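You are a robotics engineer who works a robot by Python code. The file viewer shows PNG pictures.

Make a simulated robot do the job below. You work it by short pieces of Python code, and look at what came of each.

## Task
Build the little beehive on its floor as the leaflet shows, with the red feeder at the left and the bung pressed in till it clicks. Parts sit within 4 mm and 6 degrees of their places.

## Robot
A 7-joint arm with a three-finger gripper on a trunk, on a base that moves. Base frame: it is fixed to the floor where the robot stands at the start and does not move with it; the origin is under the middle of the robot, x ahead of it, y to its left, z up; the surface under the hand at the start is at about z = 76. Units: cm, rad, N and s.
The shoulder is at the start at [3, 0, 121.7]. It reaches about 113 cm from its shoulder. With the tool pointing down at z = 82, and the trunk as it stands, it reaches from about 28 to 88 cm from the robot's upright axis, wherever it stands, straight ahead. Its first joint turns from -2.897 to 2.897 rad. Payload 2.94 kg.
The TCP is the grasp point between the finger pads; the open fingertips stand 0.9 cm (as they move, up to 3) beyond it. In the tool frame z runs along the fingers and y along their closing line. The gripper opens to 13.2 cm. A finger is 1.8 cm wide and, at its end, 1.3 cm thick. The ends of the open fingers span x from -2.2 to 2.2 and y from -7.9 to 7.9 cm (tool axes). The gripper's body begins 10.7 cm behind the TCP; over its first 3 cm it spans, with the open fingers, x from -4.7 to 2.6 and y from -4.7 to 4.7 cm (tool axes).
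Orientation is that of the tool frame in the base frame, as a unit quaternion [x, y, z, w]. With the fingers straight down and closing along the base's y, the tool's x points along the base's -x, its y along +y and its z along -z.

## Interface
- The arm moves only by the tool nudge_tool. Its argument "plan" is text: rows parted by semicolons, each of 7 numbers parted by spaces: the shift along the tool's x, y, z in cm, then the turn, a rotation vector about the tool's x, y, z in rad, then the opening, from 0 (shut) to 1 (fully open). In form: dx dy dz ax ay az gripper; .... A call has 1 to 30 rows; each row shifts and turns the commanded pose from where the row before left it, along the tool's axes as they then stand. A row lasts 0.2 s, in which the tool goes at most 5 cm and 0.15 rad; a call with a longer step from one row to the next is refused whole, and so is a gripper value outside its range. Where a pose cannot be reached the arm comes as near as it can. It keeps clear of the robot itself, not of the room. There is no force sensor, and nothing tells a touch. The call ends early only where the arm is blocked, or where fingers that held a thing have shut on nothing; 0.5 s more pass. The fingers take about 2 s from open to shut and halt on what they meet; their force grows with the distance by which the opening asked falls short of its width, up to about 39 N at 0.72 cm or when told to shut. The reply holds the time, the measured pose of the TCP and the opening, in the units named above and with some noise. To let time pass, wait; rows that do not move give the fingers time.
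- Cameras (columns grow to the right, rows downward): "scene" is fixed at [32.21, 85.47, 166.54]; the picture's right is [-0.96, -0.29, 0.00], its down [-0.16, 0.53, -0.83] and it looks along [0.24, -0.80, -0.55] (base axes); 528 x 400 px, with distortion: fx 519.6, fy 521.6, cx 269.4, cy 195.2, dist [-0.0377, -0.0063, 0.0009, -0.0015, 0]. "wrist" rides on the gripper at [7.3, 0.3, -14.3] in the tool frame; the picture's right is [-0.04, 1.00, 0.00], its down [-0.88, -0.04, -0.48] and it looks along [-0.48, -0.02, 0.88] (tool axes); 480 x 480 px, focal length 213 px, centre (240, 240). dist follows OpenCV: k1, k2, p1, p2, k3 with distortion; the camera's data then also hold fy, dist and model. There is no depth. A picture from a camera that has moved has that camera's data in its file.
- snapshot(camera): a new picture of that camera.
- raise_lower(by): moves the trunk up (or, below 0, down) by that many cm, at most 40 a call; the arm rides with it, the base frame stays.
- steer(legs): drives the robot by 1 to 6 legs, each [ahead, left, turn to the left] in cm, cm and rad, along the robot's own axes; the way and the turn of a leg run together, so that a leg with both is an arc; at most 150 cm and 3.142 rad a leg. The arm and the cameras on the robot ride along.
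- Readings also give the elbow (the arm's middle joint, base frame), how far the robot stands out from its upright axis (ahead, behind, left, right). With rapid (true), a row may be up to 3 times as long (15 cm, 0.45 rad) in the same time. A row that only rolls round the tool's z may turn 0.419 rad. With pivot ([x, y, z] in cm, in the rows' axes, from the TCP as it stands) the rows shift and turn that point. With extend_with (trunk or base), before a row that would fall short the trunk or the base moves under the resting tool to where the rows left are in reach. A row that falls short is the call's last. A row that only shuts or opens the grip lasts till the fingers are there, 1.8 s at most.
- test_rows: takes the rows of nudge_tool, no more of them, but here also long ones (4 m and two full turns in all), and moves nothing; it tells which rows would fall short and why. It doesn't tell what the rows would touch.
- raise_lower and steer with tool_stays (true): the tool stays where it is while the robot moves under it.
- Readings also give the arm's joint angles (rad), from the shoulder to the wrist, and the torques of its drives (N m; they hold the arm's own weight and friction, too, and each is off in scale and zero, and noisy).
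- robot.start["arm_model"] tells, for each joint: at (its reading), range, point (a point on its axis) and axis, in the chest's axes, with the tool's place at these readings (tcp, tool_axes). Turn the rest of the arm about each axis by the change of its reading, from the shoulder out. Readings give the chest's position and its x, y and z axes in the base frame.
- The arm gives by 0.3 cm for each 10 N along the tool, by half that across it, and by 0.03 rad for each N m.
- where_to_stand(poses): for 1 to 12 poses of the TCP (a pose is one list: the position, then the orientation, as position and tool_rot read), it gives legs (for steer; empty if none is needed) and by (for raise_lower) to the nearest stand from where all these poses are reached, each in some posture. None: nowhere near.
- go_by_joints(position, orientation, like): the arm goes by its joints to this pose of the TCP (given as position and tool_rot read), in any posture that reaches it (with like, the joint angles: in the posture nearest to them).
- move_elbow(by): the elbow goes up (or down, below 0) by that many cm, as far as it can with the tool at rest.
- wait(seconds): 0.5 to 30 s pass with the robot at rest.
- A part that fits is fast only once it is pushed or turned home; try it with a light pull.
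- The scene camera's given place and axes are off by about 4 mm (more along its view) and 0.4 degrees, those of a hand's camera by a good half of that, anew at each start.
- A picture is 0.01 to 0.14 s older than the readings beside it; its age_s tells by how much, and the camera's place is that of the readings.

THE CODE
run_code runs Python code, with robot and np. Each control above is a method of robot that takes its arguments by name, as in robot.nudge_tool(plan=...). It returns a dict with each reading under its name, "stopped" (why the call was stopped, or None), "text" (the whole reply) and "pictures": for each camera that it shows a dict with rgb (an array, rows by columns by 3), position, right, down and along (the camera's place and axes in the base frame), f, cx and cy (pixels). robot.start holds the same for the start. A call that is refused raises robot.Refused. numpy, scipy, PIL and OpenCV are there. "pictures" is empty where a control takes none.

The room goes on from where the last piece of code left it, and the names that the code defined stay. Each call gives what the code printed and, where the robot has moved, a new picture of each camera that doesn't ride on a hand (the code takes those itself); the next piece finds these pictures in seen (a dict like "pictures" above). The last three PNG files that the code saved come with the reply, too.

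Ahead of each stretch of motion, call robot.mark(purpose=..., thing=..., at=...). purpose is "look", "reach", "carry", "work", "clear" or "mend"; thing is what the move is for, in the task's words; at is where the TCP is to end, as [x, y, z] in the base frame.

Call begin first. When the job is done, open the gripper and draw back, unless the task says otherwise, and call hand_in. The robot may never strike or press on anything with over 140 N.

Request:
begin()

```text
The code runs in /workdir/runs/start0.
time: 0.0
position: [42.3, -26.4, 102.52]
tool_rot: [0.0, 1.0, 0.001, -0.001]
finger_gap: 13.22
joint angles: [0.595, 0.115, 0.485, 1.89, 0.002, 0.649, -0.597]
joint torques: [2.1, -21.13, -19.97, -9.85, -0.3, -0.06, -0.06]
elbow: [18.6, -10.32, 160.25]
trunk travel left (down, up): [-28.0, 26.0]
robot x, y, heading: [-0.04, 0.09, -0.001]
stands out: [49.0, 27.0, 27.0, 35.3]
chest position: [0.4, -0.13, 121.59]
chest axes: [[1.0, 0.0, -0.0033], [0.0, 1.0, 0.001], [0.0033, -0.001, 1.0]]
at 0 s; pictures: scene
```

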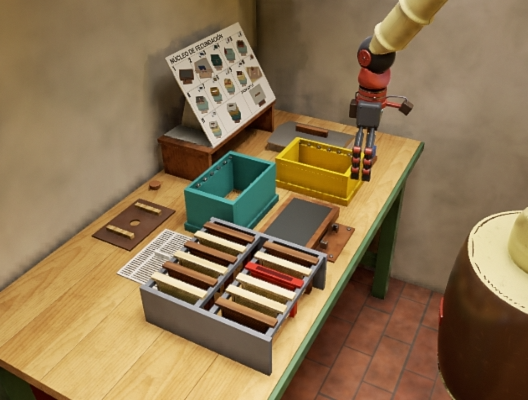

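```python
from PIL import Image
import cv2
print(robot.start.keys())
print(robot.start['arm_model'])
s=robot.snapshot(camera='scene'); w=robot.snapshot(camera='wrist')
print(s['text']); print(w['text'])
S=s['pictures']['scene']; W=w['pictures']['wrist']
print({k:v for k,v in S.items() if k!='rgb'});print({k:v for k,v in W.items() if k!='rgb'})
Image.fromarray(S['rgb']).resize((1584,1200),Image.BICUBIC).save('s.png')
Image.fromarray(W['rgb']).resize((960,960),Image.BICUBIC).save('w.png')
Image.fromarray(S['rgb']).crop((155,15,285,155)).resize((1040,1120),Image.BICUBIC).save('l.png')
```

```text
dict_keys(['stopped', 'text', 'time', 'position', 'tool_rot', 'finger_gap', 'joint angles', 'joint torques', 'elbow', 'trunk travel left (down, up)', 'robot x, y, heading', 'stands out', 'chest position', 'chest axes', 'pictures', 'arm_model'])
{'at': [0.59516, 0.11467, 0.48607, 1.88984, 0.00192, 0.64891, -0.59673], 'range': [[-2.86234, 2.86234], [-1.46608, 2.05949], [-0.45379, 1.65806], [0.03491, 2.56563], [-2.86234, 2.86234], [-2.00713, 2.00713], [-3.00197, 3.00197]], 'point': [[2.65, 0.1, -17.68], [2.59, 0.12, 0.12], [4.64, -1.29, 22.34], [17.89, -10.29, 38.49], [27.28, -16.63, 30.53], [41.44, -26.19, 8.26], [41.48, -26.2, 1.26]], 'axis': [[0.0033, -0.001, -1.0], [0.5606, 0.8281, 0.0011], [0.5606, 0.8281, 0.0011], [0.5606, 0.8281, 0.0011], [0.5044, -0.3404, -0.7935], [0.5619, 0.8272, 0.0023], [0.0057, -0.0011, -1.0]], 'slides': [False, False, False, False, False, False, False], 'tcp': [41.6, -26.22, -18.54], 'tool_axes': [[-1.0, 0.0, -0.0057], [0.0, 1.0, -0.0011], [0.0057, -0.0011, -1.0]]}
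taken
taken
{'position': array([ 32.21,  85.47, 166.54]), 'right': array([-0.9562, -0.2927,  0.    ]), 'down': array([-0.162 ,  0.5293, -0.8328]), 'along': array([ 0.2438, -0.7964, -0.5535]), 'f': 519.6, 'cx': 269.4, 'cy': 195.2, 'fy': 521.6, 'dist': array([-0.0377, -0.0063,  0.0009, -0.0015,  0.    ]), 'model': 'radial', 'age_s': 0.025}
{'position': array([ 35.06, -26.09, 116.92]), 'right': array([4.360e-02, 9.991e-01, 3.000e-04]), 'down': array([ 0.8796, -0.0384,  0.4741]), 'along': array([ 0.4736, -0.0204, -0.8805]), 'f': 213.1, 'cx': 240.0, 'cy': 240.0, 'age_s': 0.024}
at 0 s; pictures: s.png, w.png, l.png
```

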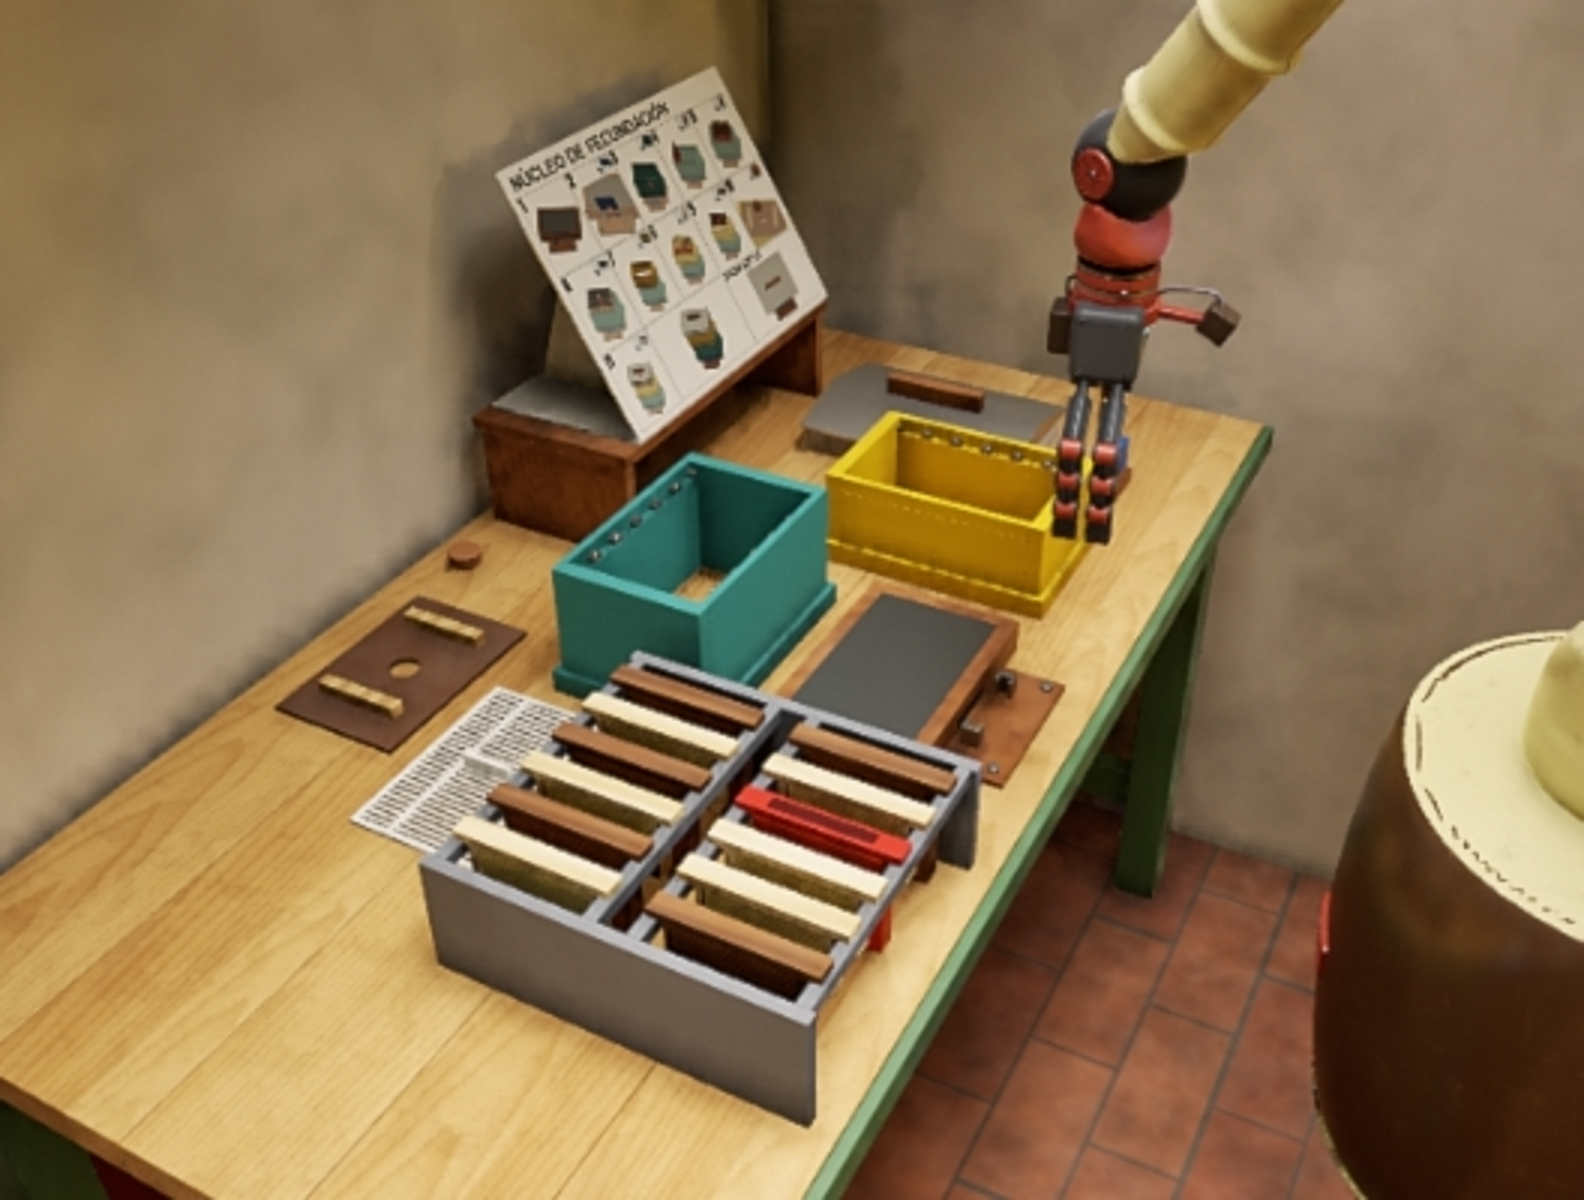

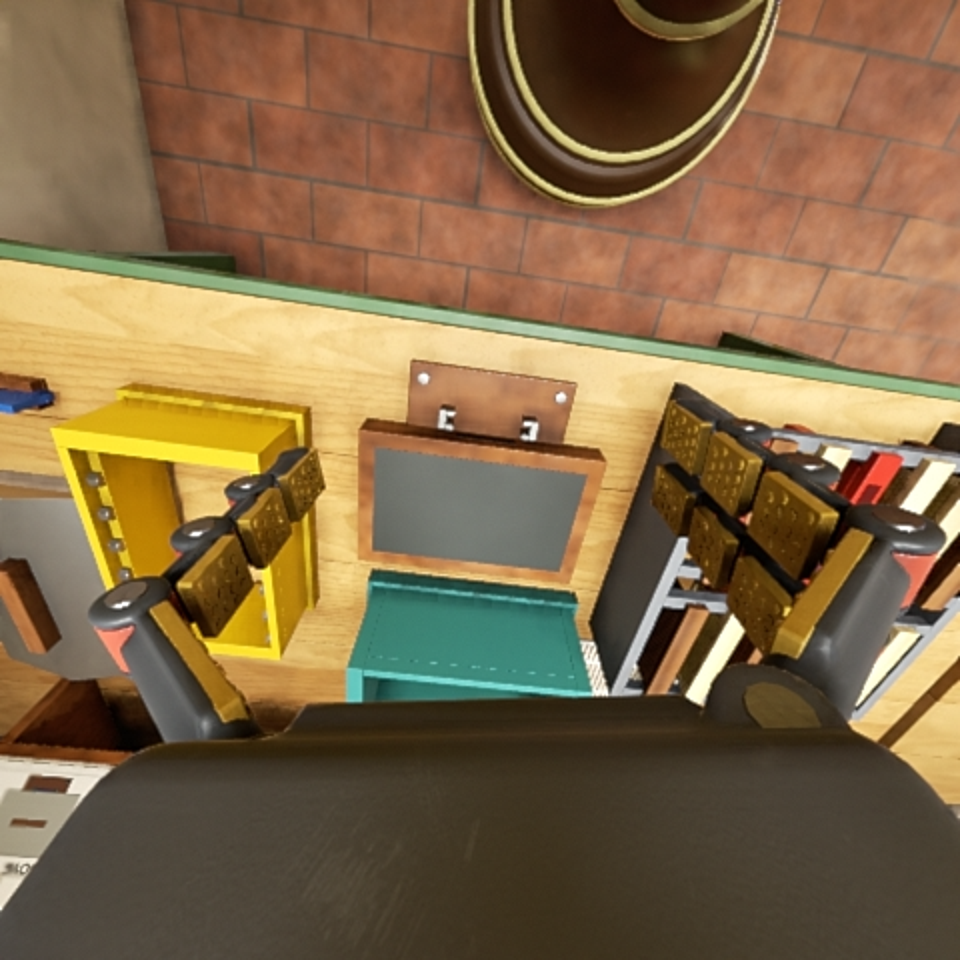

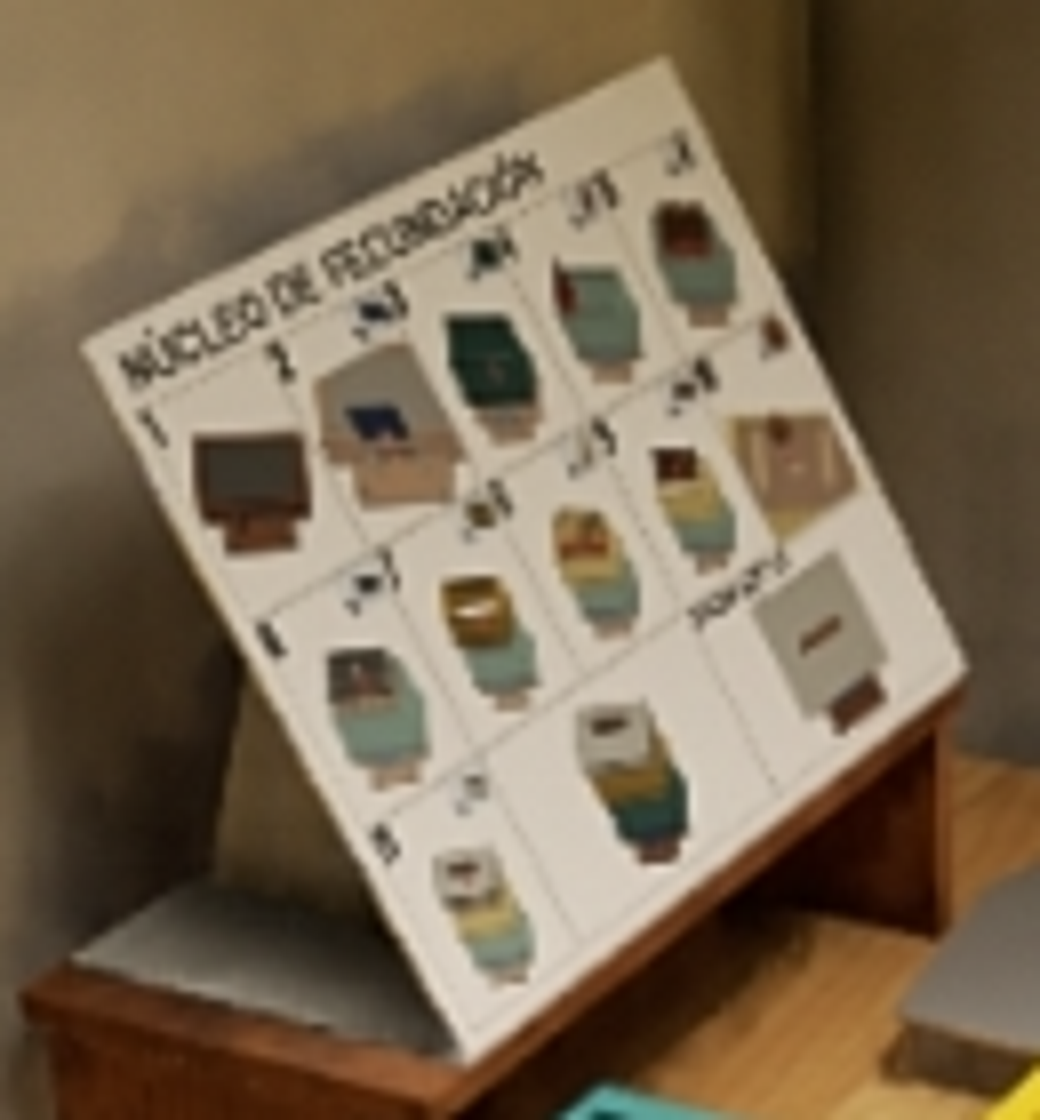

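```python
from scipy.spatial.transform import Rotation as Rot
from PIL import ImageDraw
np.set_printoptions(precision=2,suppress=True,linewidth=150)
def Kof(c): return np.array([[c['f'],0,c['cx']],[0,c.get('fy',c['f']),c['cy']],[0,0,1.]])
def Rof(c):
    R=np.array([c['right'],c['down'],c['along']],float); u,_,vt=np.linalg.svd(R); return u@vt
def ray(c,u,v):
    d=c.get('dist',None)
    p=cv2.undistortPoints(np.array([[[u,v]]],float),Kof(c),None if d is None else np.array(d,float))[0,0]
    r=Rof(c).T@np.array([p[0],p[1],1]); return r/np.linalg.norm(r)
def bp(c,u,v,z):
    r=ray(c,u,v); o=np.array(c['position']); return o+r*(z-o[2])/r[2]
def proj(c,P):
    P=np.atleast_2d(np.array(P,float)); Q=(P-np.array(c['position']))@Rof(c).T
    d=c.get('dist',None)
    p,_=cv2.projectPoints(Q,np.zeros(3),np.zeros(3),Kof(c),np.zeros(5) if d is None else np.array(d,float))
    return p[:,0]
def tri(obs):
    A=np.zeros((3,3));b=np.zeros(3)
    for c,u,v in obs:
        r=ray(c,u,v);M=np.eye(3)-np.outer(r,r);A+=M;b+=M@np.array(c['position'])
    P=np.linalg.solve(A,b)
    return P,np.array([proj(c,P)[0]-[u,v] for c,u,v in obs]).ravel()
def snap(cam,n=4):
    ims=[]
    for i in range(n):
        c=robot.snapshot(camera=cam)['pictures'][cam]; ims.append(c)
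    c=dict(ims[-1]); c['rgb']=np.mean([i['rgb'].astype(float) for i in ims],0).round().astype(np.uint8)
    for k in ['position','right','down','along']: c[k]=np.mean([i[k] for i in ims],0)
    return c
def crop(c,box,name,sc=None,grid=True,pts=None,lines=None,gain=1.0):
    x0,y0,x1,y1=box
    if sc is None: sc=max(1,int(1100/max(x1-x0,y1-y0)))
    rgb=c['rgb'] if gain==1 else (255*(c['rgb']/255.)**(1/gain)).astype(np.uint8)
    im=Image.fromarray(rgb).crop(box).resize(((x1-x0)*sc,(y1-y0)*sc),Image.BICUBIC)
    d=ImageDraw.Draw(im)
    f=lambda u,v:((u-x0+.5)*sc,(v-y0+.5)*sc)
    if grid:
        st=10 if sc>=5 else 20 if sc>=3 else 40
        for x in range(-(-x0//st)*st,x1,st):
            X=f(x,0)[0]; d.line([(X,0),(X,8)],fill=(255,0,255)); d.text((X+2,8),str(x),fill=(255,0,255))
            for y in range(-(-y0//st)*st,y1,st):
                X,Y=f(x,y); d.ellipse([X-1,Y-1,X+1,Y+1],fill=(255,0,255))
        for y in range(-(-y0//st)*st,y1,st):
            Y=f(0,y)[1]; d.line([(0,Y),(8,Y)],fill=(255,0,255)); d.text((10,Y-5),str(y),fill=(255,0,255))
    if pts is not None:
        for p in proj(c,pts):
            X,Y=f(*p); d.ellipse([X-3,Y-3,X+3,Y+3],outline=(0,255,0))
    if lines is not None:
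        for L in lines:
            q=proj(c,L); d.line([f(*p) for p in q],fill=(0,255,0))
    im.save(name); print(name,'scale',sc,'origin',x0-.5,y0-.5)
S0=snap('scene',12); W0=snap('wrist',8)
print(W0['position'],W0['along'])
crop(S0,(255,105,395,275),'a.png')
crop(W0,(0,160,170,350),'b.png')
crop(W0,(160,170,330,360),'c.png')
```

```text
[ 35.06 -26.09 116.92] [ 0.47 -0.02 -0.88]
a.png scale 6 origin 254.5 104.5
b.png scale 5 origin -0.5 159.5
c.png scale 5 origin 159.5 169.5
at 0 s; pictures: a.png, b.png, c.png
```

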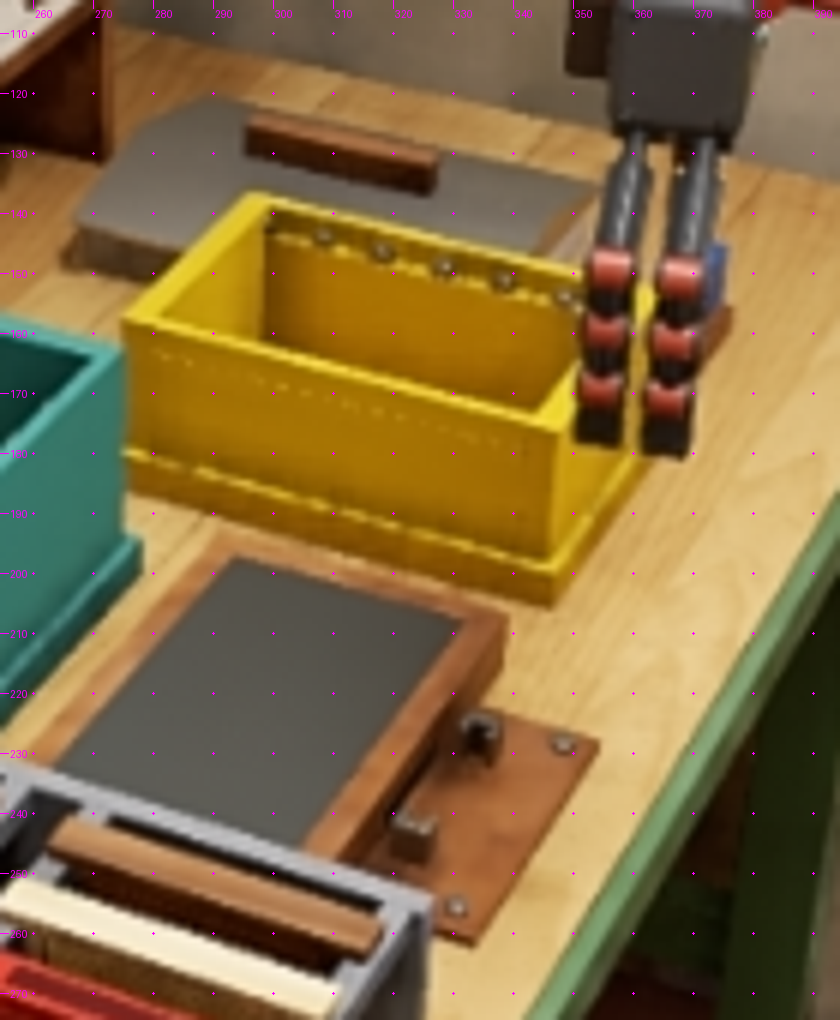

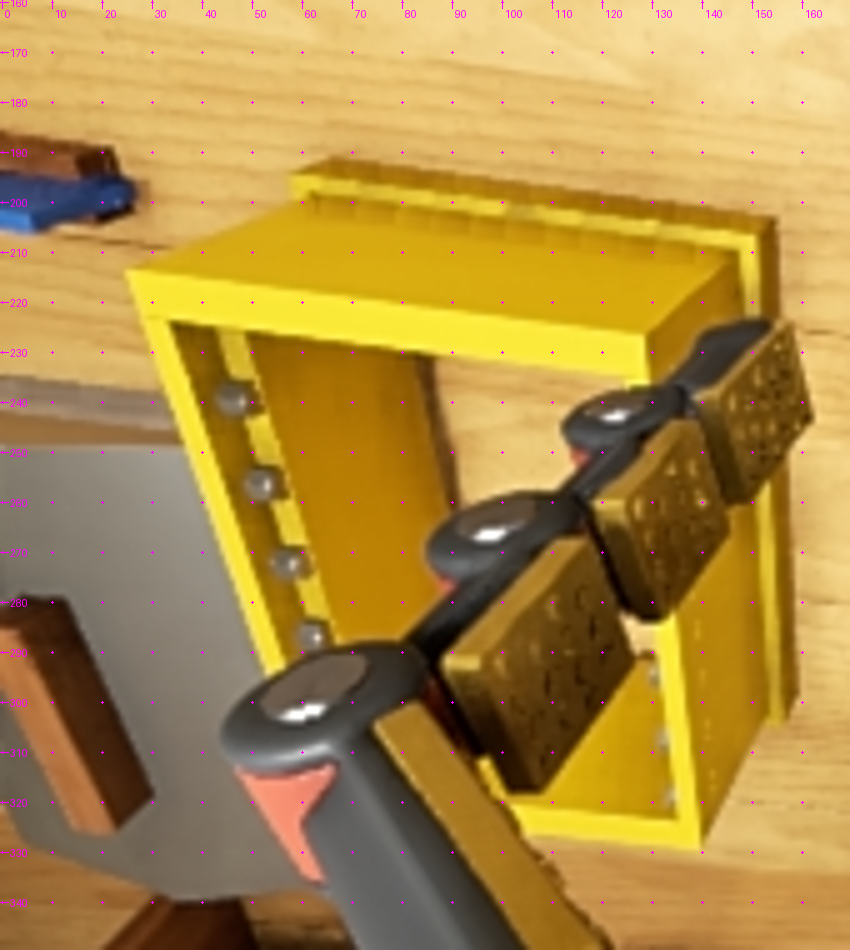

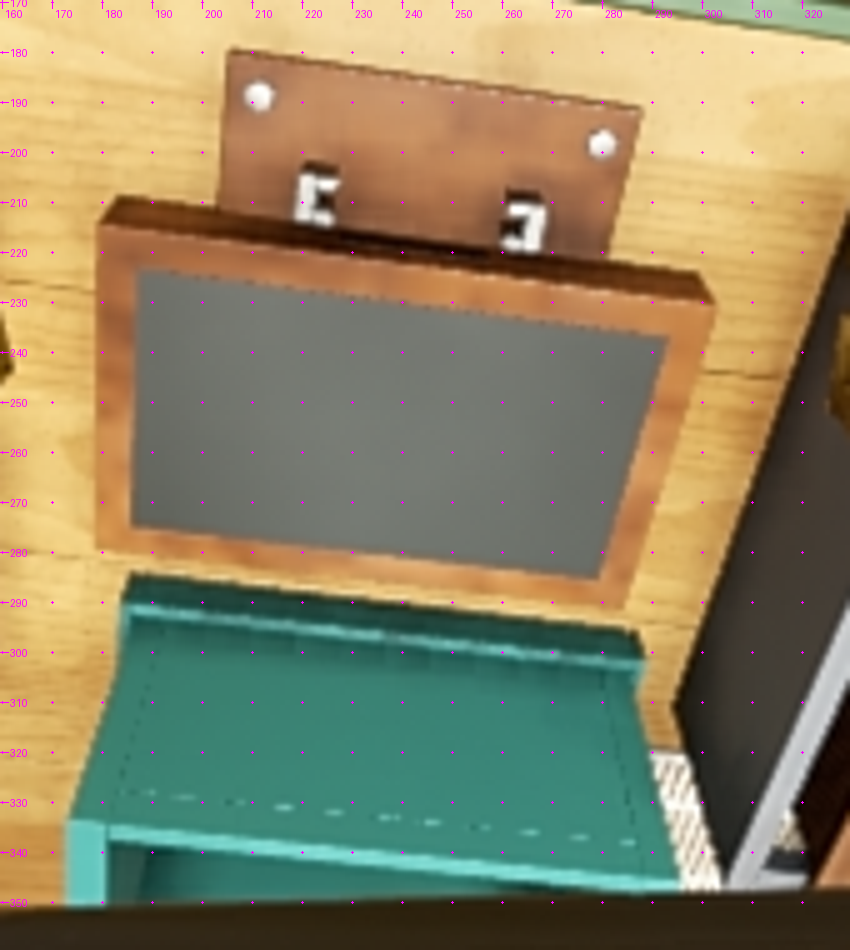

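```python
pairs={'screwR':((348.5,228.5),(211.3,188.7)),'screwL':((330.5,255.3),(280,198.3)),
'floor top nearR':((339,207),(179,214)),'floor top farR':((291,193),(178.7,279)),
'mesh nearR':((331.5,207.7),(186.7,223)),'mesh farR':((293,197),(185.7,274.5)),
'Y top nearL':((348,175.7),(129,226.5)),'Y top farL':((274.7,157.5),(140,329)),'Y bot nearL':((346.5,205.5),(155,203)),
'T top nearR':((275,163),(173,333.5))}
for k,(a,b) in pairs.items(): print(k,*tri([(S0,*a),(W0,*b)]))
for k,(u,v,z) in {'shelf foot L':(210,182,76),'shelf footR':(272,131,76),'shelf foot back':(165,172,76),'bung':(154.5,187,76),'cover':(135,222,76),'excl':(165,229,76),'excl2':(117,274,76),'rack1':(146,321,76),'rack2':(270,375,76),'rack3':(324,289,76),'tablecorner':(424,142,76)}.items(): print(k,bp(S0,u,v,z))
for z in [84,86,88]: print(z,bp(S0,210,152,z),bp(S0,275,101,z),bp(S0,214,148,z))
for z in [100,104,108,112]: print(z,bp(S0,165,57,z),bp(S0,238,22,z))
crop(S0,(130,205,335,380),'a.png')
crop(S0,(85,170,215,290),'b.png')
src=np.float32([[165,57],[238,21.7],[275.8,98],[213.3,148]]);dst=np.float32([[0,0],[1200,0],[1200,900],[0,900]])
Image.fromarray(cv2.warpPerspective(S0['rgb'],cv2.getPerspectiveTransform(src,dst),(1200,900),flags=cv2.INTER_CUBIC)).save('c.png')
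```

```text
screwR [ 44.95 -31.72  78.45] [-0.05 -0.02  0.   -0.08]
screwL [ 47.44 -19.15  78.23] [ 0.22  0.11 -0.03  0.35]
floor top nearR [ 48.81 -37.72  80.86] [ 0.43  0.28 -0.07  0.81]
floor top farR [ 63.83 -40.62  80.72] [ 0.66  0.9  -0.48  1.53]
mesh nearR [ 50.72 -36.65  80.87] [ 0.67  0.49 -0.14  1.28]
mesh farR [ 62.77 -38.95  80.59] [ 0.65  0.83 -0.41  1.44]
Y top nearL [ 47.69 -43.07  88.38] [ 0.63  0.52 -0.25  1.56]
Y top farL [ 71.35 -48.46  87.24] [ 0.47  1.29 -1.13  2.07]
Y bot nearL [ 47.3  -42.57  78.49] [ 0.36  0.21 -0.02  0.66]
T top nearR [ 68.84 -40.16  90.43] [ 0.4   0.99 -0.77  1.72]
shelf foot L [ 92.95 -46.54  76.  ]
shelf footR [ 84.2  -87.82  76.  ]
shelf foot back [109.93 -47.97  76.  ]
bung [108.94 -38.51  76.  ]
cover [105.56 -19.8   76.  ]
excl [ 95.63 -19.33  76.  ]
excl2 [98.87  1.52 76.  ]
rack1 [84.05 13.67 76.  ]
rack2 [52.27 19.46 76.  ]
rack3 [46.87 -8.72 76.  ]
tablecorner [ 27.25 -96.01  76.  ]
84 [ 94.66 -51.98  84.  ] [ 86.04 -97.97  84.  ] [ 94.44 -54.9   84.  ]
86 [ 93.15 -48.64  86.  ] [ 84.74 -93.53  86.  ] [ 92.93 -51.5   86.  ]
88 [ 91.63 -45.31  88.  ] [ 83.43 -89.08  88.  ] [ 91.42 -48.1   88.  ]
100 [128.39 -90.63 100.  ] [ 118.12 -145.23  100.  ]
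104 [122.61 -80.04 104.  ] [ 112.96 -131.36  104.  ]
108 [116.83 -69.46 108.  ] [ 107.79 -117.49  108.  ]
112 [111.04 -58.87 112.  ] [ 102.63 -103.62  112.  ]
a.png scale 5 origin 129.5 204.5
b.png scale 8 origin 84.5 169.5
at 0 s; pictures: a.png, b.png, c.png
```

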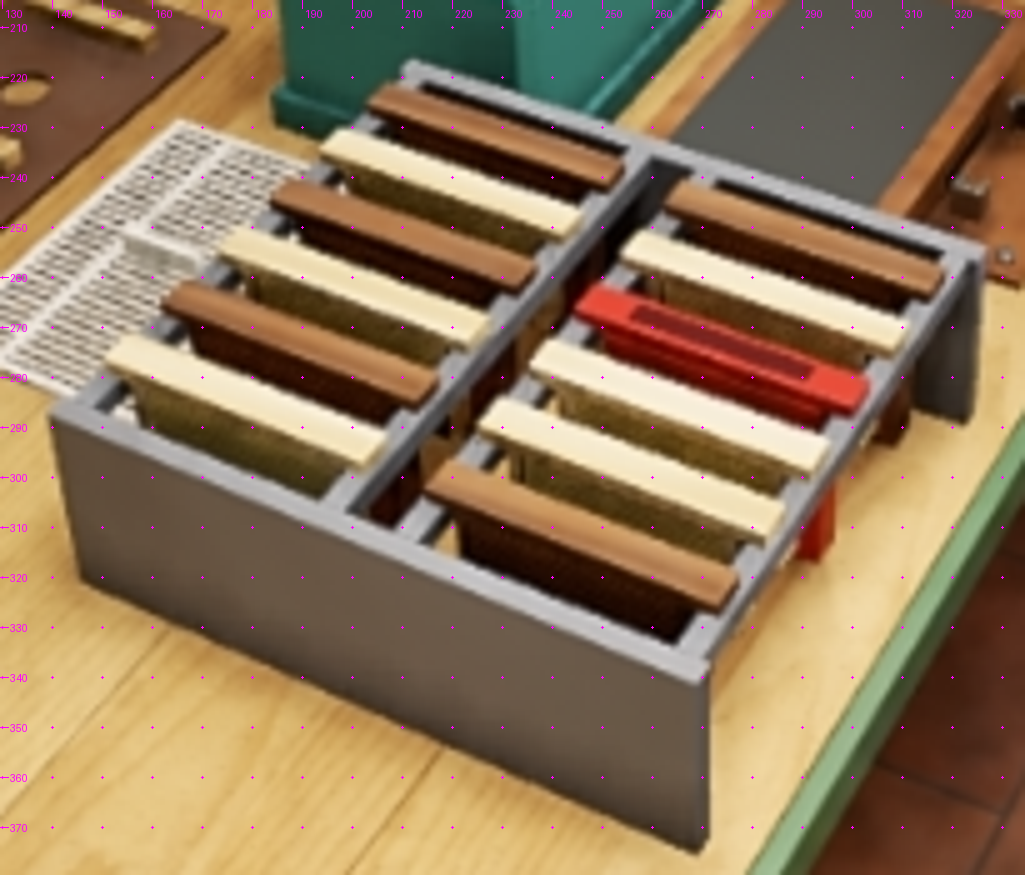

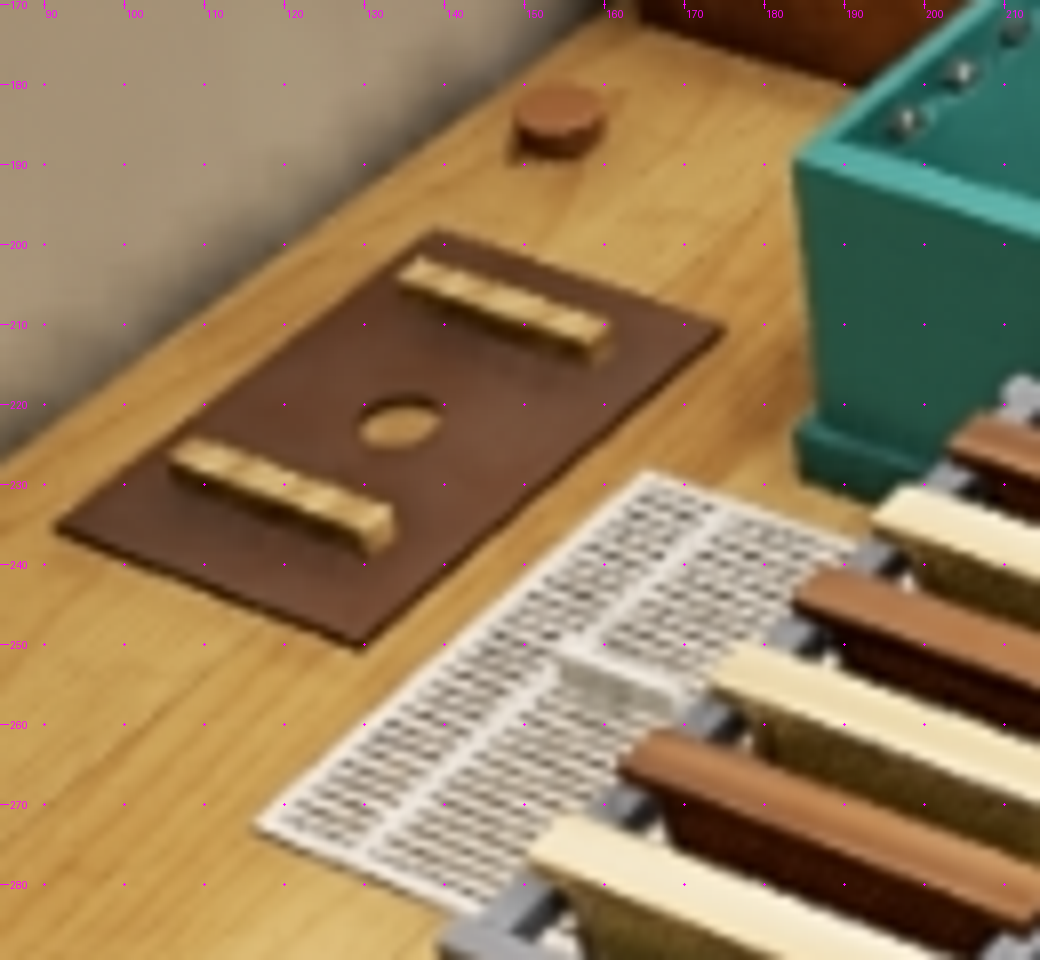

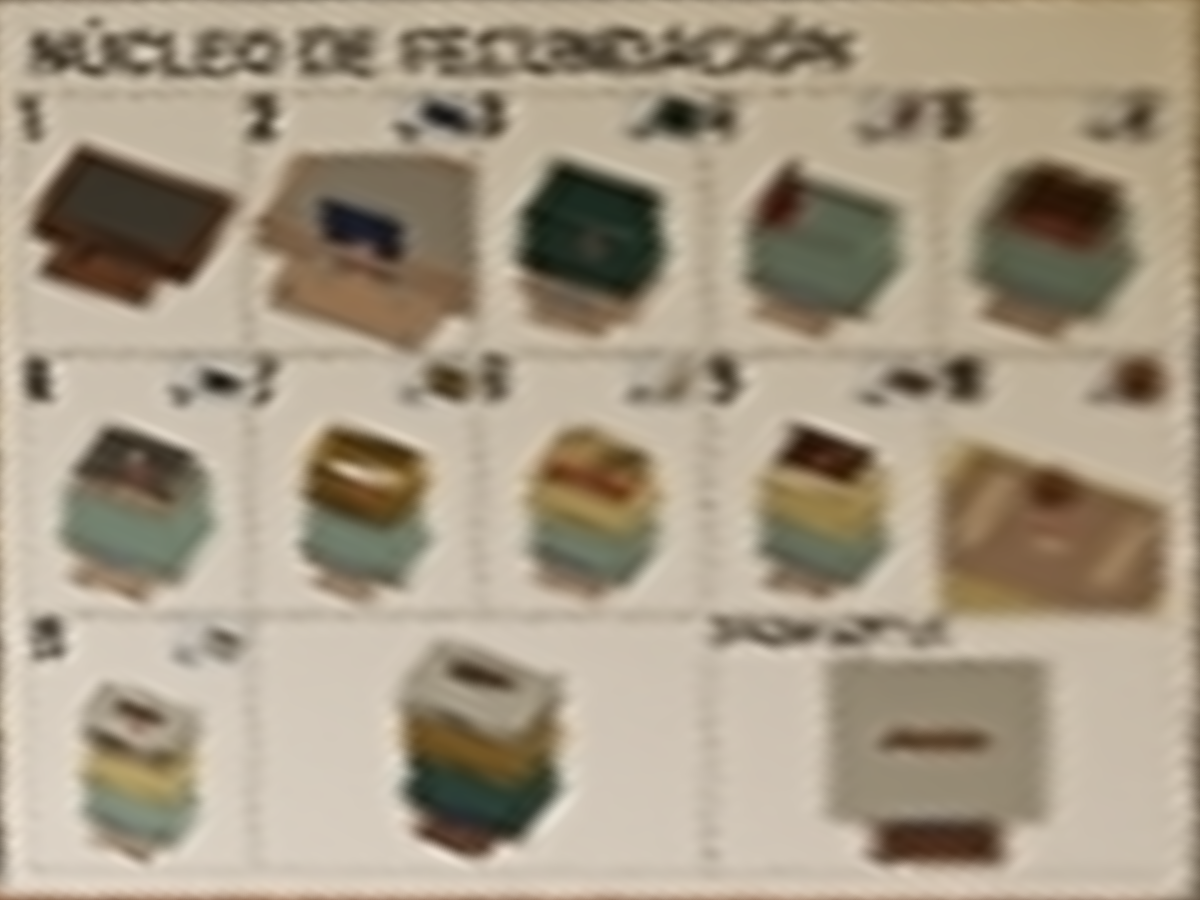

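```python
def axdist(c,u,v):
    r=ray(c,u,v);o=c['position'];t=-(o[:2]@r[:2])/(r[:2]@r[:2]);p=o+t*r;return np.hypot(*p[:2]),p
for uv in [(468,240),(455,262),(446,285),(440,305),(438,340),(438,370),(447,398)]: print(uv,axdist(S0,*uv))
for z in (76,77.7):
    e=[bp(S0,424,143,z),bp(S0,268,399,z),bp(W0,0,120,z),bp(W0,479,193,z)]
    print(np.array(e), np.degrees(np.arctan2(*(e[1]-e[0])[:2])),np.degrees(np.arctan2(*(e[3]-e[2])[:2])))
from scipy.optimize import least_squares
def res(p):
    th,sl,w_,h_=p[3:]
    v=np.array([np.sin(th),np.cos(th),0]);u=np.array([np.cos(th),-np.sin(th),0]);up=u*np.cos(sl)+[0,0,np.sin(sl)]
    o=p[:3];P=[o+up*h_,o+up*h_-v*w_,o-v*w_,o]
    return np.r_[(proj(S0,P)-src).ravel(),p[2]-89]
r=least_squares(res,[91,-48,89,.19,1,40,30]);print(r.x,r.fun)
print(bp(W0,300,103,0),bp(W0,300,103,10),bp(W0,310,80,25),bp(W0,340,20,30))
crop(S0,(330,20,430,190),'a.png',gain=1.3)
crop(S0,(368,190,528,400),'b.png',gain=1.6)
```

```text
(468, 240) (np.float64(18.266005829708966), array([ 18.04,  -2.89, 102.53]))
(455, 262) (np.float64(19.588918431232376), array([19.39, -2.82, 96.55]))
(446, 285) (np.float64(20.170463906643086), array([19.98, -2.77, 90.05]))
(440, 305) (np.float64(20.33690765447443), array([20.15, -2.75, 84.1 ]))
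(438, 340) (np.float64(18.843289650189075), array([18.62, -2.86, 73.2 ]))
(438, 370) (np.float64(17.04975086417514), array([16.8 , -2.93, 63.08]))
(447, 398) (np.float64(13.21125821998551), array([12.91, -2.82, 53.79]))
[[ 27.21 -95.19  76.  ]
 [ 50.98  25.03  76.  ]
 [ 32.54 -66.16  76.  ]
 [ 48.71  19.98  76.  ]] 11.186353936805657 10.632964632356224
[[ 27.3  -91.8   77.7 ]
 [ 50.63  26.16  77.7 ]
 [ 32.64 -64.5   77.7 ]
 [ 48.14  18.06  77.7 ]] 11.186353936805661 10.632964632356225
[ 90.88 -46.51  89.     0.18   1.05  43.51  30.6 ] [-0.2   0.28  0.21 -0.31 -0.2   0.28  0.19 -0.26  0.  ]
[27.21  2.09  0.  ] [27.88 -0.32 10.  ] [22.23 -1.06 25.  ] [ 8.79  4.88 30.  ]
a.png scale 6 origin 329.5 19.5
b.png scale 5 origin 367.5 189.5
at 0 s; pictures: a.png, b.png
```

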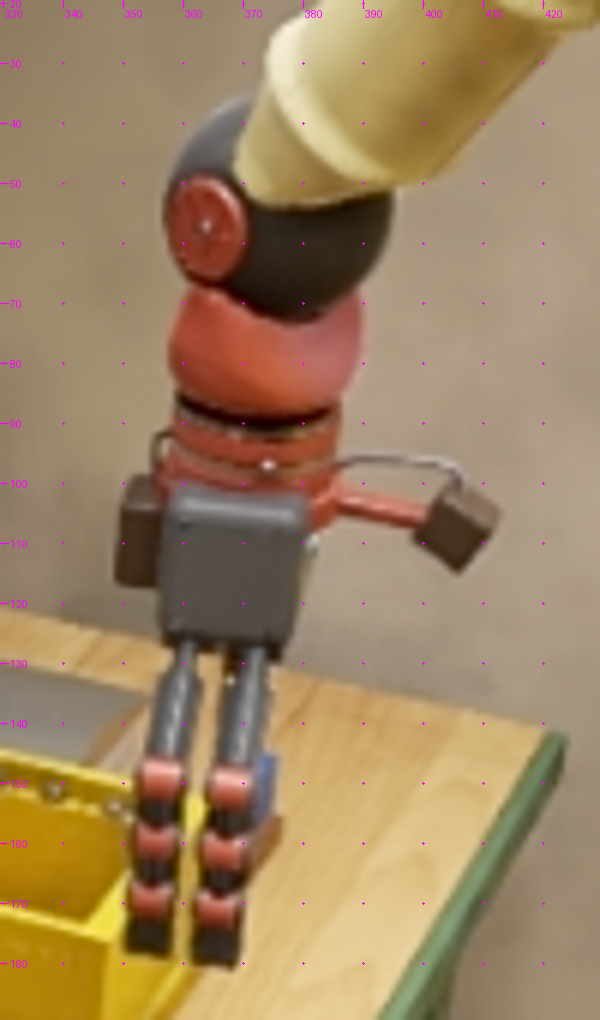

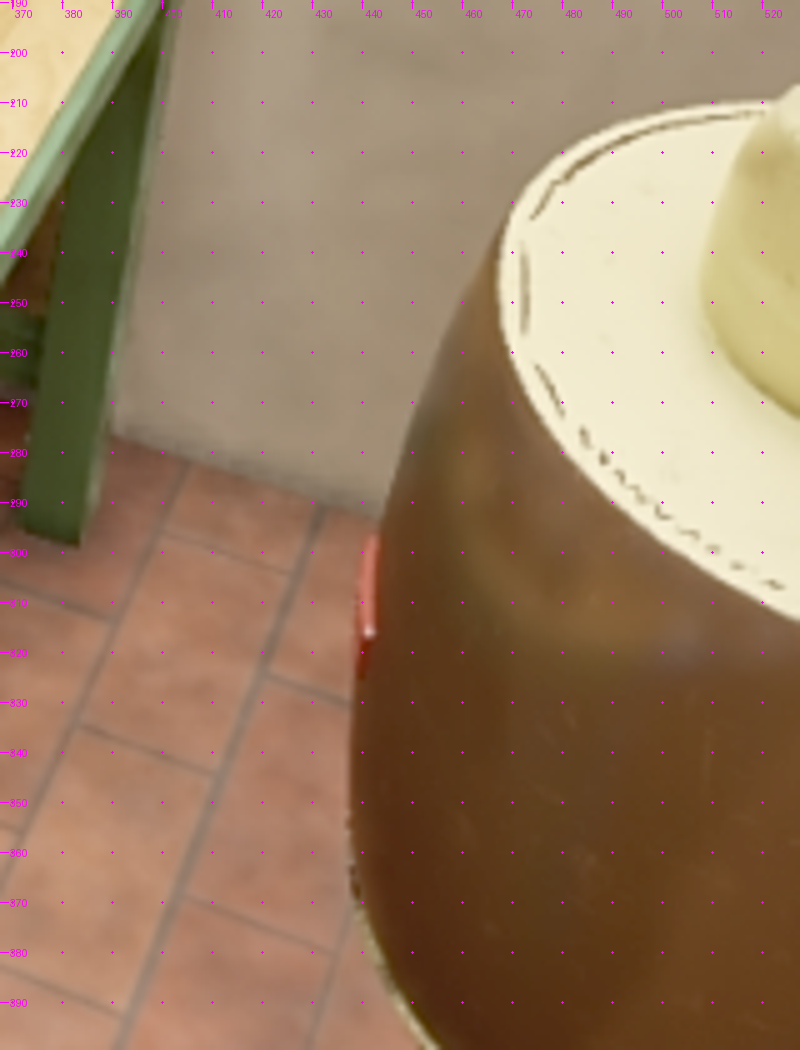

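```python
TH=np.radians(-10.9)
def Rz(a): return Rot.from_rotvec([0,0,a]).as_matrix()
def B(u,v,z): return Rz(TH)@np.array([u,v,z],float)
def T(p): return np.array(p,float)@Rz(TH)
AM=robot.start['arm_model']
def fk(q):
    R=np.eye(3);t=np.zeros(3)
    for i in range(7):
        a=np.array(AM['axis'][i]);a=a/np.linalg.norm(a);p=np.array(AM['point'][i])
        Ri=Rot.from_rotvec(a*(q[i]-AM['at'][i])).as_matrix()
        t=t+R@(p-Ri@p);R=R@Ri
    return R@np.array(AM['tcp'])+t,R@np.array(AM['tool_axes']).T
DOWN=np.diag([-1.,1,-1])
def ori(yaw=0,pitch=0,roll=0):
    # yaw about z (deg, rel. table); pitch: fingers lean toward +U ; roll: fingers lean toward +V
    return Rz(TH)@Rot.from_rotvec(np.radians([roll,-pitch,0])).as_matrix()@Rz(np.radians(yaw))@DOWN
rg=np.array(AM['range'])
def ik(p,R,chest,head,q0=None):
    pc=Rz(head).T@(p-chest);Rc=Rz(head).T@R
    q0=np.array(AM['at'] if q0 is None else q0)
    def f(q):
        a,b=fk(q);return np.r_[a-pc,30*Rot.from_matrix(b@Rc.T).as_rotvec(),0.01*(q-q0)]
    r=least_squares(f,np.clip(q0,rg[:,0]+.01,rg[:,1]-.01),bounds=(rg[:,0],rg[:,1]));return r.x,np.linalg.norm(r.fun[:6])
for k,(u,v,z) in {'bung':(154.3,183,79.5),'cover':(134.5,221.5,78),'cleatR':(147,206.5,79.5),'cleatL':(119,230,79.5),'exclTab':(162,253,80),'f1':(179,286,89),'f6':(229,231,89),'n1':(246,310,89),'n6':(290,251,89),'red':(274,273,89),'roof':(312,127.5,84),'teal':(230,176,90),'blue':(374,145.5,83),'edge':(424,143,77.7)}.items(): print(k,T(bp(S0,u,v,z)))
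print('blue',T(bp(W0,26,198,78)),T(bp(W0,7,204,82.5)),'chan',T(bp(W0,222,209,80)),T(bp(W0,265,215,80)))
for U0 in (16,19):
  for zc in (121.6,110):
    ch=B(U0,-16,zc);print(U0,zc)
    for k,(p,R) in {'bung':(B(108,-13,81),ori()),'bung15':(B(108,-13,81),ori(0,15)),'cover':(B(103,-3,82),ori()),'hive':(B(62.5,-16,92),ori()),'hiveHi':(B(62.5,-16,116),ori()),'wallHi':(B(55.5,-16,108),ori(90)),'chan':(B(52.5,-16,84),ori(90)),'f':(B(73,28,102),ori())}.items():
        print('  ',k,*ik(p,R,ch,TH))
```

```text
bung [111.96 -14.88  79.5 ]
cover [105.66   2.38  78.  ]
cleatR [105.73  -3.62  79.5 ]
cleatL [105.33   8.94  79.5 ]
exclTab [88.36 11.66 80.  ]
f1 [70.81 26.86 89.  ]
f6 [71.45  5.46 89.  ]
n1 [54.67 26.15 89.  ]
n6 [54.94  5.3  89.  ]
red [54.76 13.71 89.  ]
roof [ 80.55 -65.31  84.  ]
teal [ 83.76 -15.15  90.  ]
blue [ 57.13 -64.61  83.  ]
edge [ 44.17 -84.98  77.7 ]
blue [ 57.1  -56.91  78.  ] [ 56.61 -56.02  82.5 ] chan [ 53.15 -20.26  80.  ] [ 53.15 -12.26  80.  ]
16 121.6
   bung [-0.03  1.73 -0.18  0.28  0.    1.25  0.03] 2.9560230274235155
   bung15 [-0.04  1.4   0.05  0.65 -0.01  0.78  0.04] 2.482321694653944e-05
   cover [-0.15  1.62 -0.12  0.39  0.    1.25  0.15] 0.00011182554442205454
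   hive [ 0.    0.22  0.62  1.91  0.    0.39 -0.  ] 8.028522705360091e-06
   hiveHi [ 0.   -0.08  0.36  1.93  0.    0.93 -0.  ] 5.252481157847478e-06
   wallHi [ 0.   -0.15  0.46  2.14  0.    0.69 -1.58] 6.121949182407062e-06
   chan [ 0.    0.2   0.84  2.01  0.01  0.1  -1.58] 3.50693667998189e-05
   f [-0.68  0.65  0.28  1.27  0.    0.95  0.68] 1.0619922978272252e-05
16 110
   bung [-0.03  1.6  -0.18  0.28  0.    1.4   0.03] 2.153452693111694
   bung15 [-0.03  1.2   0.07  0.74 -0.01  0.87  0.04] 1.9704458779702813e-05
   cover [-0.15  1.37 -0.05  0.54  0.    1.29  0.15] 4.622277359830879e-05
   hive [ 0.    0.05  0.49  1.97  0.    0.64 -0.  ] 6.094673953221603e-06
   hiveHi [ 0.   -0.13  0.25  1.82  0.    1.2  -0.  ] 5.14827541443068e-06
   wallHi [ 0.   -0.26  0.33  2.08  0.    1.   -1.58] 4.8758699353270564e-06
   chan [ 0.   -0.02  0.65  2.17  0.    0.35 -1.58] 1.0906098219520074e-05
   f [-0.68  0.57  0.2   1.23  0.    1.14  0.68] 1.086702490943809e-05
19 121.6
   bung [-0.03  1.73 -0.18  0.28  0.    1.29  0.03] 0.7285602185012161
   bung15 [-0.04  1.26  0.15  0.81 -0.01  0.67  0.05] 1.514034788903004e-05
   cover [-0.16  1.36  0.05  0.68  0.    1.05  0.16] 2.5594439530869518e-05
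   hive [ 0.    0.17  0.65  1.98  0.    0.35 -0.01] 8.864206040448038e-06
   hiveHi [ 0.   -0.14  0.37  2.01  0.    0.91 -0.  ] 5.524095023514394e-06
   wallHi [ 0.   -0.21  0.46  2.22  0.    0.68 -1.58] 6.417528093079229e-06
   chan [ 0.    0.27  0.73  2.15 -0.49 -0.   -1.09] 5.153051797683003e-06
   f [-0.71  0.59  0.31  1.34  0.    0.91  0.7 ] 1.0509506639019226e-05
19 110
   bung [-0.03  1.53 -0.14  0.36  0.    1.39  0.03] 0.00016774396014237905
   bung15 [-0.04  1.07  0.16  0.89 -0.01  0.77  0.04] 1.3281010942887711e-05
   cover [-0.16  1.18  0.06  0.76  0.    1.14  0.16] 2.1707023074859488e-05
   hive [ 0.   -0.01  0.51  2.04  0.    0.61 -0.  ] 6.509928417179984e-06
   hiveHi [ 0.   -0.2   0.25  1.89  0.    1.19 -0.  ] 5.280472771637425e-06
   wallHi [ 0.   -0.32  0.32  2.15  0.    1.   -1.58] 5.076890568565235e-06
   chan [ 0.   -0.07  0.66  2.24  0.    0.32 -1.58] 1.2039002823878451e-05
   f [-0.71  0.5   0.23  1.3   0.    1.11  0.7 ] 1.039085176793262e-05
at 0 s; pictures: none, as the robot has not moved
```

```python
ST=dict(robot.start)
def upd(r):
    global ST
    ST=r
    if r.get('stopped'): print('STOPPED',r['stopped'])
    return r
def cur(): return np.array(ST['position'],float),Rot.from_quat(ST['tool_rot']).as_matrix()
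def show():
    p,R=cur();Rt=Rz(TH).T@R
    print('t',ST['time'],'UVz',T(p),'yaw %.1f'%np.degrees(np.arctan2(-Rt[0,1],Rt[1,1])),'lean',np.degrees(np.arcsin(Rt[:2,2])),'gap',ST['finger_gap'],'\n q',ST['joint angles'],'tq',ST['joint torques'])
print(s.keys())
tgt=B(19,-14,0)[:2]-np.array(ST['robot x, y, heading'][:2]);a=TH
Vm=np.array([[np.sin(a),-(1-np.cos(a))],[1-np.cos(a),np.sin(a)]])/a
leg=np.linalg.solve(Vm,tgt);print(leg)
robot.mark(purpose='reach',thing='beehive parts on the table',at=[float(x) for x in B(61.3,-40.4,102.5)])
r=upd(robot.steer(legs=[[float(leg[0]),float(leg[1]),float(a)]]));print(r['text']);show()
W1=snap('wrist');S1=snap('scene',8)
crop(W1,(0,0,480,480),'a.png')
```

```text
dict_keys(['stopped', 'text', 'taken', 'pictures'])
[ 17.66 -15.85]
time: 2.4
position: [52.87, -50.7, 102.52]
tool_rot: [0.092, 0.996, 0.001, -0.002]
finger_gap: 13.22
joint angles: [0.595, 0.117, 0.485, 1.888, 0.002, 0.651, -0.597]
joint torques: [2.71, -22.12, -20.11, -9.45, -0.23, -0.08, -0.1]
elbow: [32.41, -30.42, 159.9]
trunk travel left (down, up): [-28.0, 26.0]
robot x, y, heading: [16.19, -16.96, -0.187]
stands out: [49.1, 28.8, 27.0, 35.3]
chest position: [16.45, -17.2, 121.51]
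chest axes: [[0.983, -0.1836, -0.0039], [0.1836, 0.983, 0.0014], [0.0036, -0.0021, 1.0]]
t 2.4 UVz [ 61.5  -39.79 102.52] yaw 0.3 lean [-0.24  0.09] gap 13.22 
 q [0.595, 0.117, 0.485, 1.888, 0.002, 0.651, -0.597] tq [2.71, -22.12, -20.11, -9.45, -0.23, -0.08, -0.1]
a.png scale 2 origin -0.5 -0.5
at 2 s; pictures: scene, a.png
```

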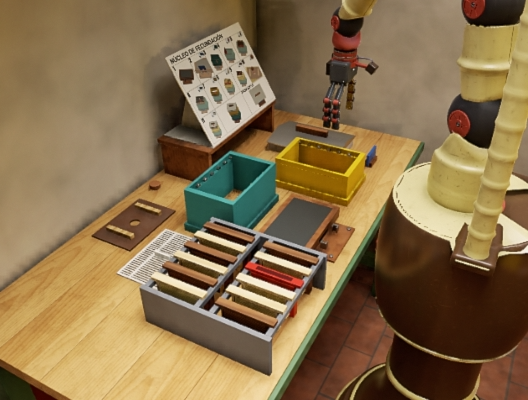

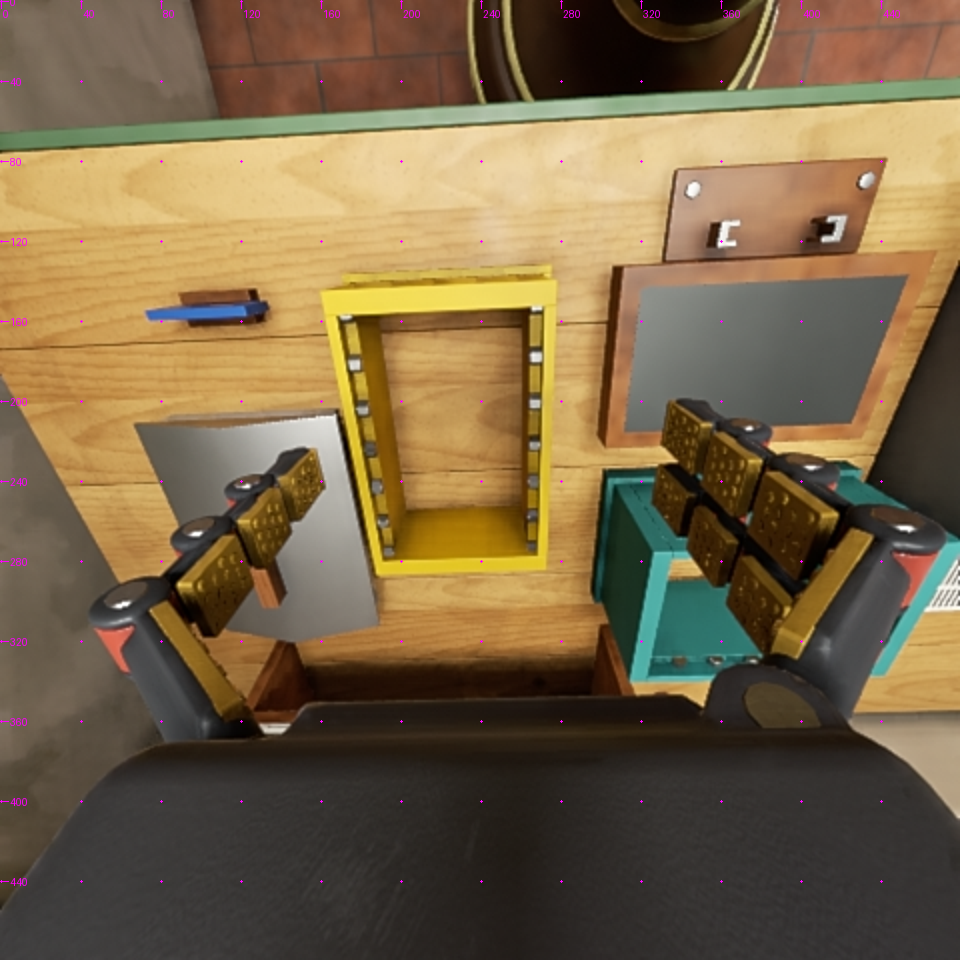

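```python
from scipy.spatial.transform import Slerp
G=[1.0]
def plan(wps,start=None,vmax=4.5,wmax=0.14,blend=4.0,vend=1.0,acc=1.2):
    """wps: list of dict(p=UVz, R=matrix|None, g=opening|None, v=max step on the leg to it, b=blend radius)"""
    p0,R0=start if start is not None else cur()
    P=[p0];Rs=[R0];Gs=[G[0]];Vs=[];Bs=[0]
    for w in wps:
        P.append(B(*w['p']));Rs.append(w.get('R',Rs[-1]));Gs.append(w.get('g',Gs[-1]));Vs.append(w.get('v',vmax));Bs.append(w.get('b',blend))
    n=len(wps);P=np.array(P);sl=Slerp(range(n+1),Rot.from_matrix(Rs))
    L=np.maximum(np.linalg.norm(np.diff(P,axis=0),axis=1),1e-6)
    s=np.linspace(0,n,400*n+1);X=np.array([np.interp(s,range(n+1),P[:,k]) for k in range(3)]).T
    for i in range(1,n):
        if Bs[i]<=0: continue
        a=min(Bs[i]/L[i-1],.5 if i>1 else .9);b=min(Bs[i]/L[i],.5 if i<n-1 else .9)
        m=(s>=i-a)&(s<=i+b);t=np.where(s[m]<i,.5*(s[m]-i+a)/a,.5+.5*(s[m]-i)/b)[:,None]
        A=P[i]+(P[i-1]-P[i])*a;C=P[i]+(P[i+1]-P[i])*b
        X[m]=(1-t)**2*A+2*t*(1-t)*P[i]+t*t*C
    RR=sl(s);dl=np.linalg.norm(np.diff(X,axis=0),axis=1);da=(RR[:-1].inv()*RR[1:]).magnitude()
    d=np.maximum(np.maximum(dl,da*vmax/wmax),1e-9);v=np.array([Vs[min(int(x),n-1)] for x in s],float)
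    v[0]=min(v[0],1.0);v[-1]=min(v[-1],vend*.5)
    for i in range(1,len(v)): v[i]=min(v[i],np.sqrt(v[i-1]**2+2*acc*d[i-1]))
    for i in range(len(v)-2,-1,-1): v[i]=min(v[i],np.sqrt(v[i+1]**2+2*acc*d[i]))
    t=np.r_[0,np.cumsum(d/(.5*(v[1:]+v[:-1])))];N=max(1,int(np.ceil(t[-1])))
    sk=np.interp(np.linspace(0,t[-1],N+1),t,s);sk[-1]=n
    rows=[];pp,Rp=p0,R0
    for x in sk[1:]:
        p=np.array([np.interp(x,s,X[:,k]) for k in range(3)]);R=sl(x).as_matrix()
        rows.append([*(Rp.T@(p-pp)),*Rot.from_matrix(Rp.T@R).as_rotvec(),Gs[min(n,int(np.ceil(x-1e-9)))]]);pp,Rp=p,R
    return rows
def txt(rows): return '; '.join(' '.join('%.4f'%x for x in r) for r in rows)
def go(wps,test=False,ext=None,**k):
    rows=plan(wps,**k)
    if test:
        print(len(rows),robot.test_rows(plan=txt(rows[:30]))['text']);return
    for i in range(0,len(rows),30):
        kw={'extend_with':ext} if ext else {}
        r=upd(robot.nudge_tool(plan=txt(rows[i:i+30]),**kw));G[0]=rows[i:i+30][-1][6]
        if r['stopped']: print(r['text']);break
    show();return r
def mark(purpose,thing,p): robot.mark(purpose=purpose,thing=thing,at=[round(float(x),1) for x in B(*p)])
wp=[dict(p=(95,-52,114.8),R=ori(0,53))]
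go(wp,test=True)
crop(W1,(60,125,190,215),'a.png');crop(W1,(290,70,480,240),'b.png');crop(W1,(150,120,300,300),'c.png')
```

```text
11 every row is in reach
a.png scale 8 origin 59.5 124.5
b.png scale 5 origin 289.5 69.5
c.png scale 6 origin 149.5 119.5
at 2 s; pictures: scene, a.png, b.png, c.png
```

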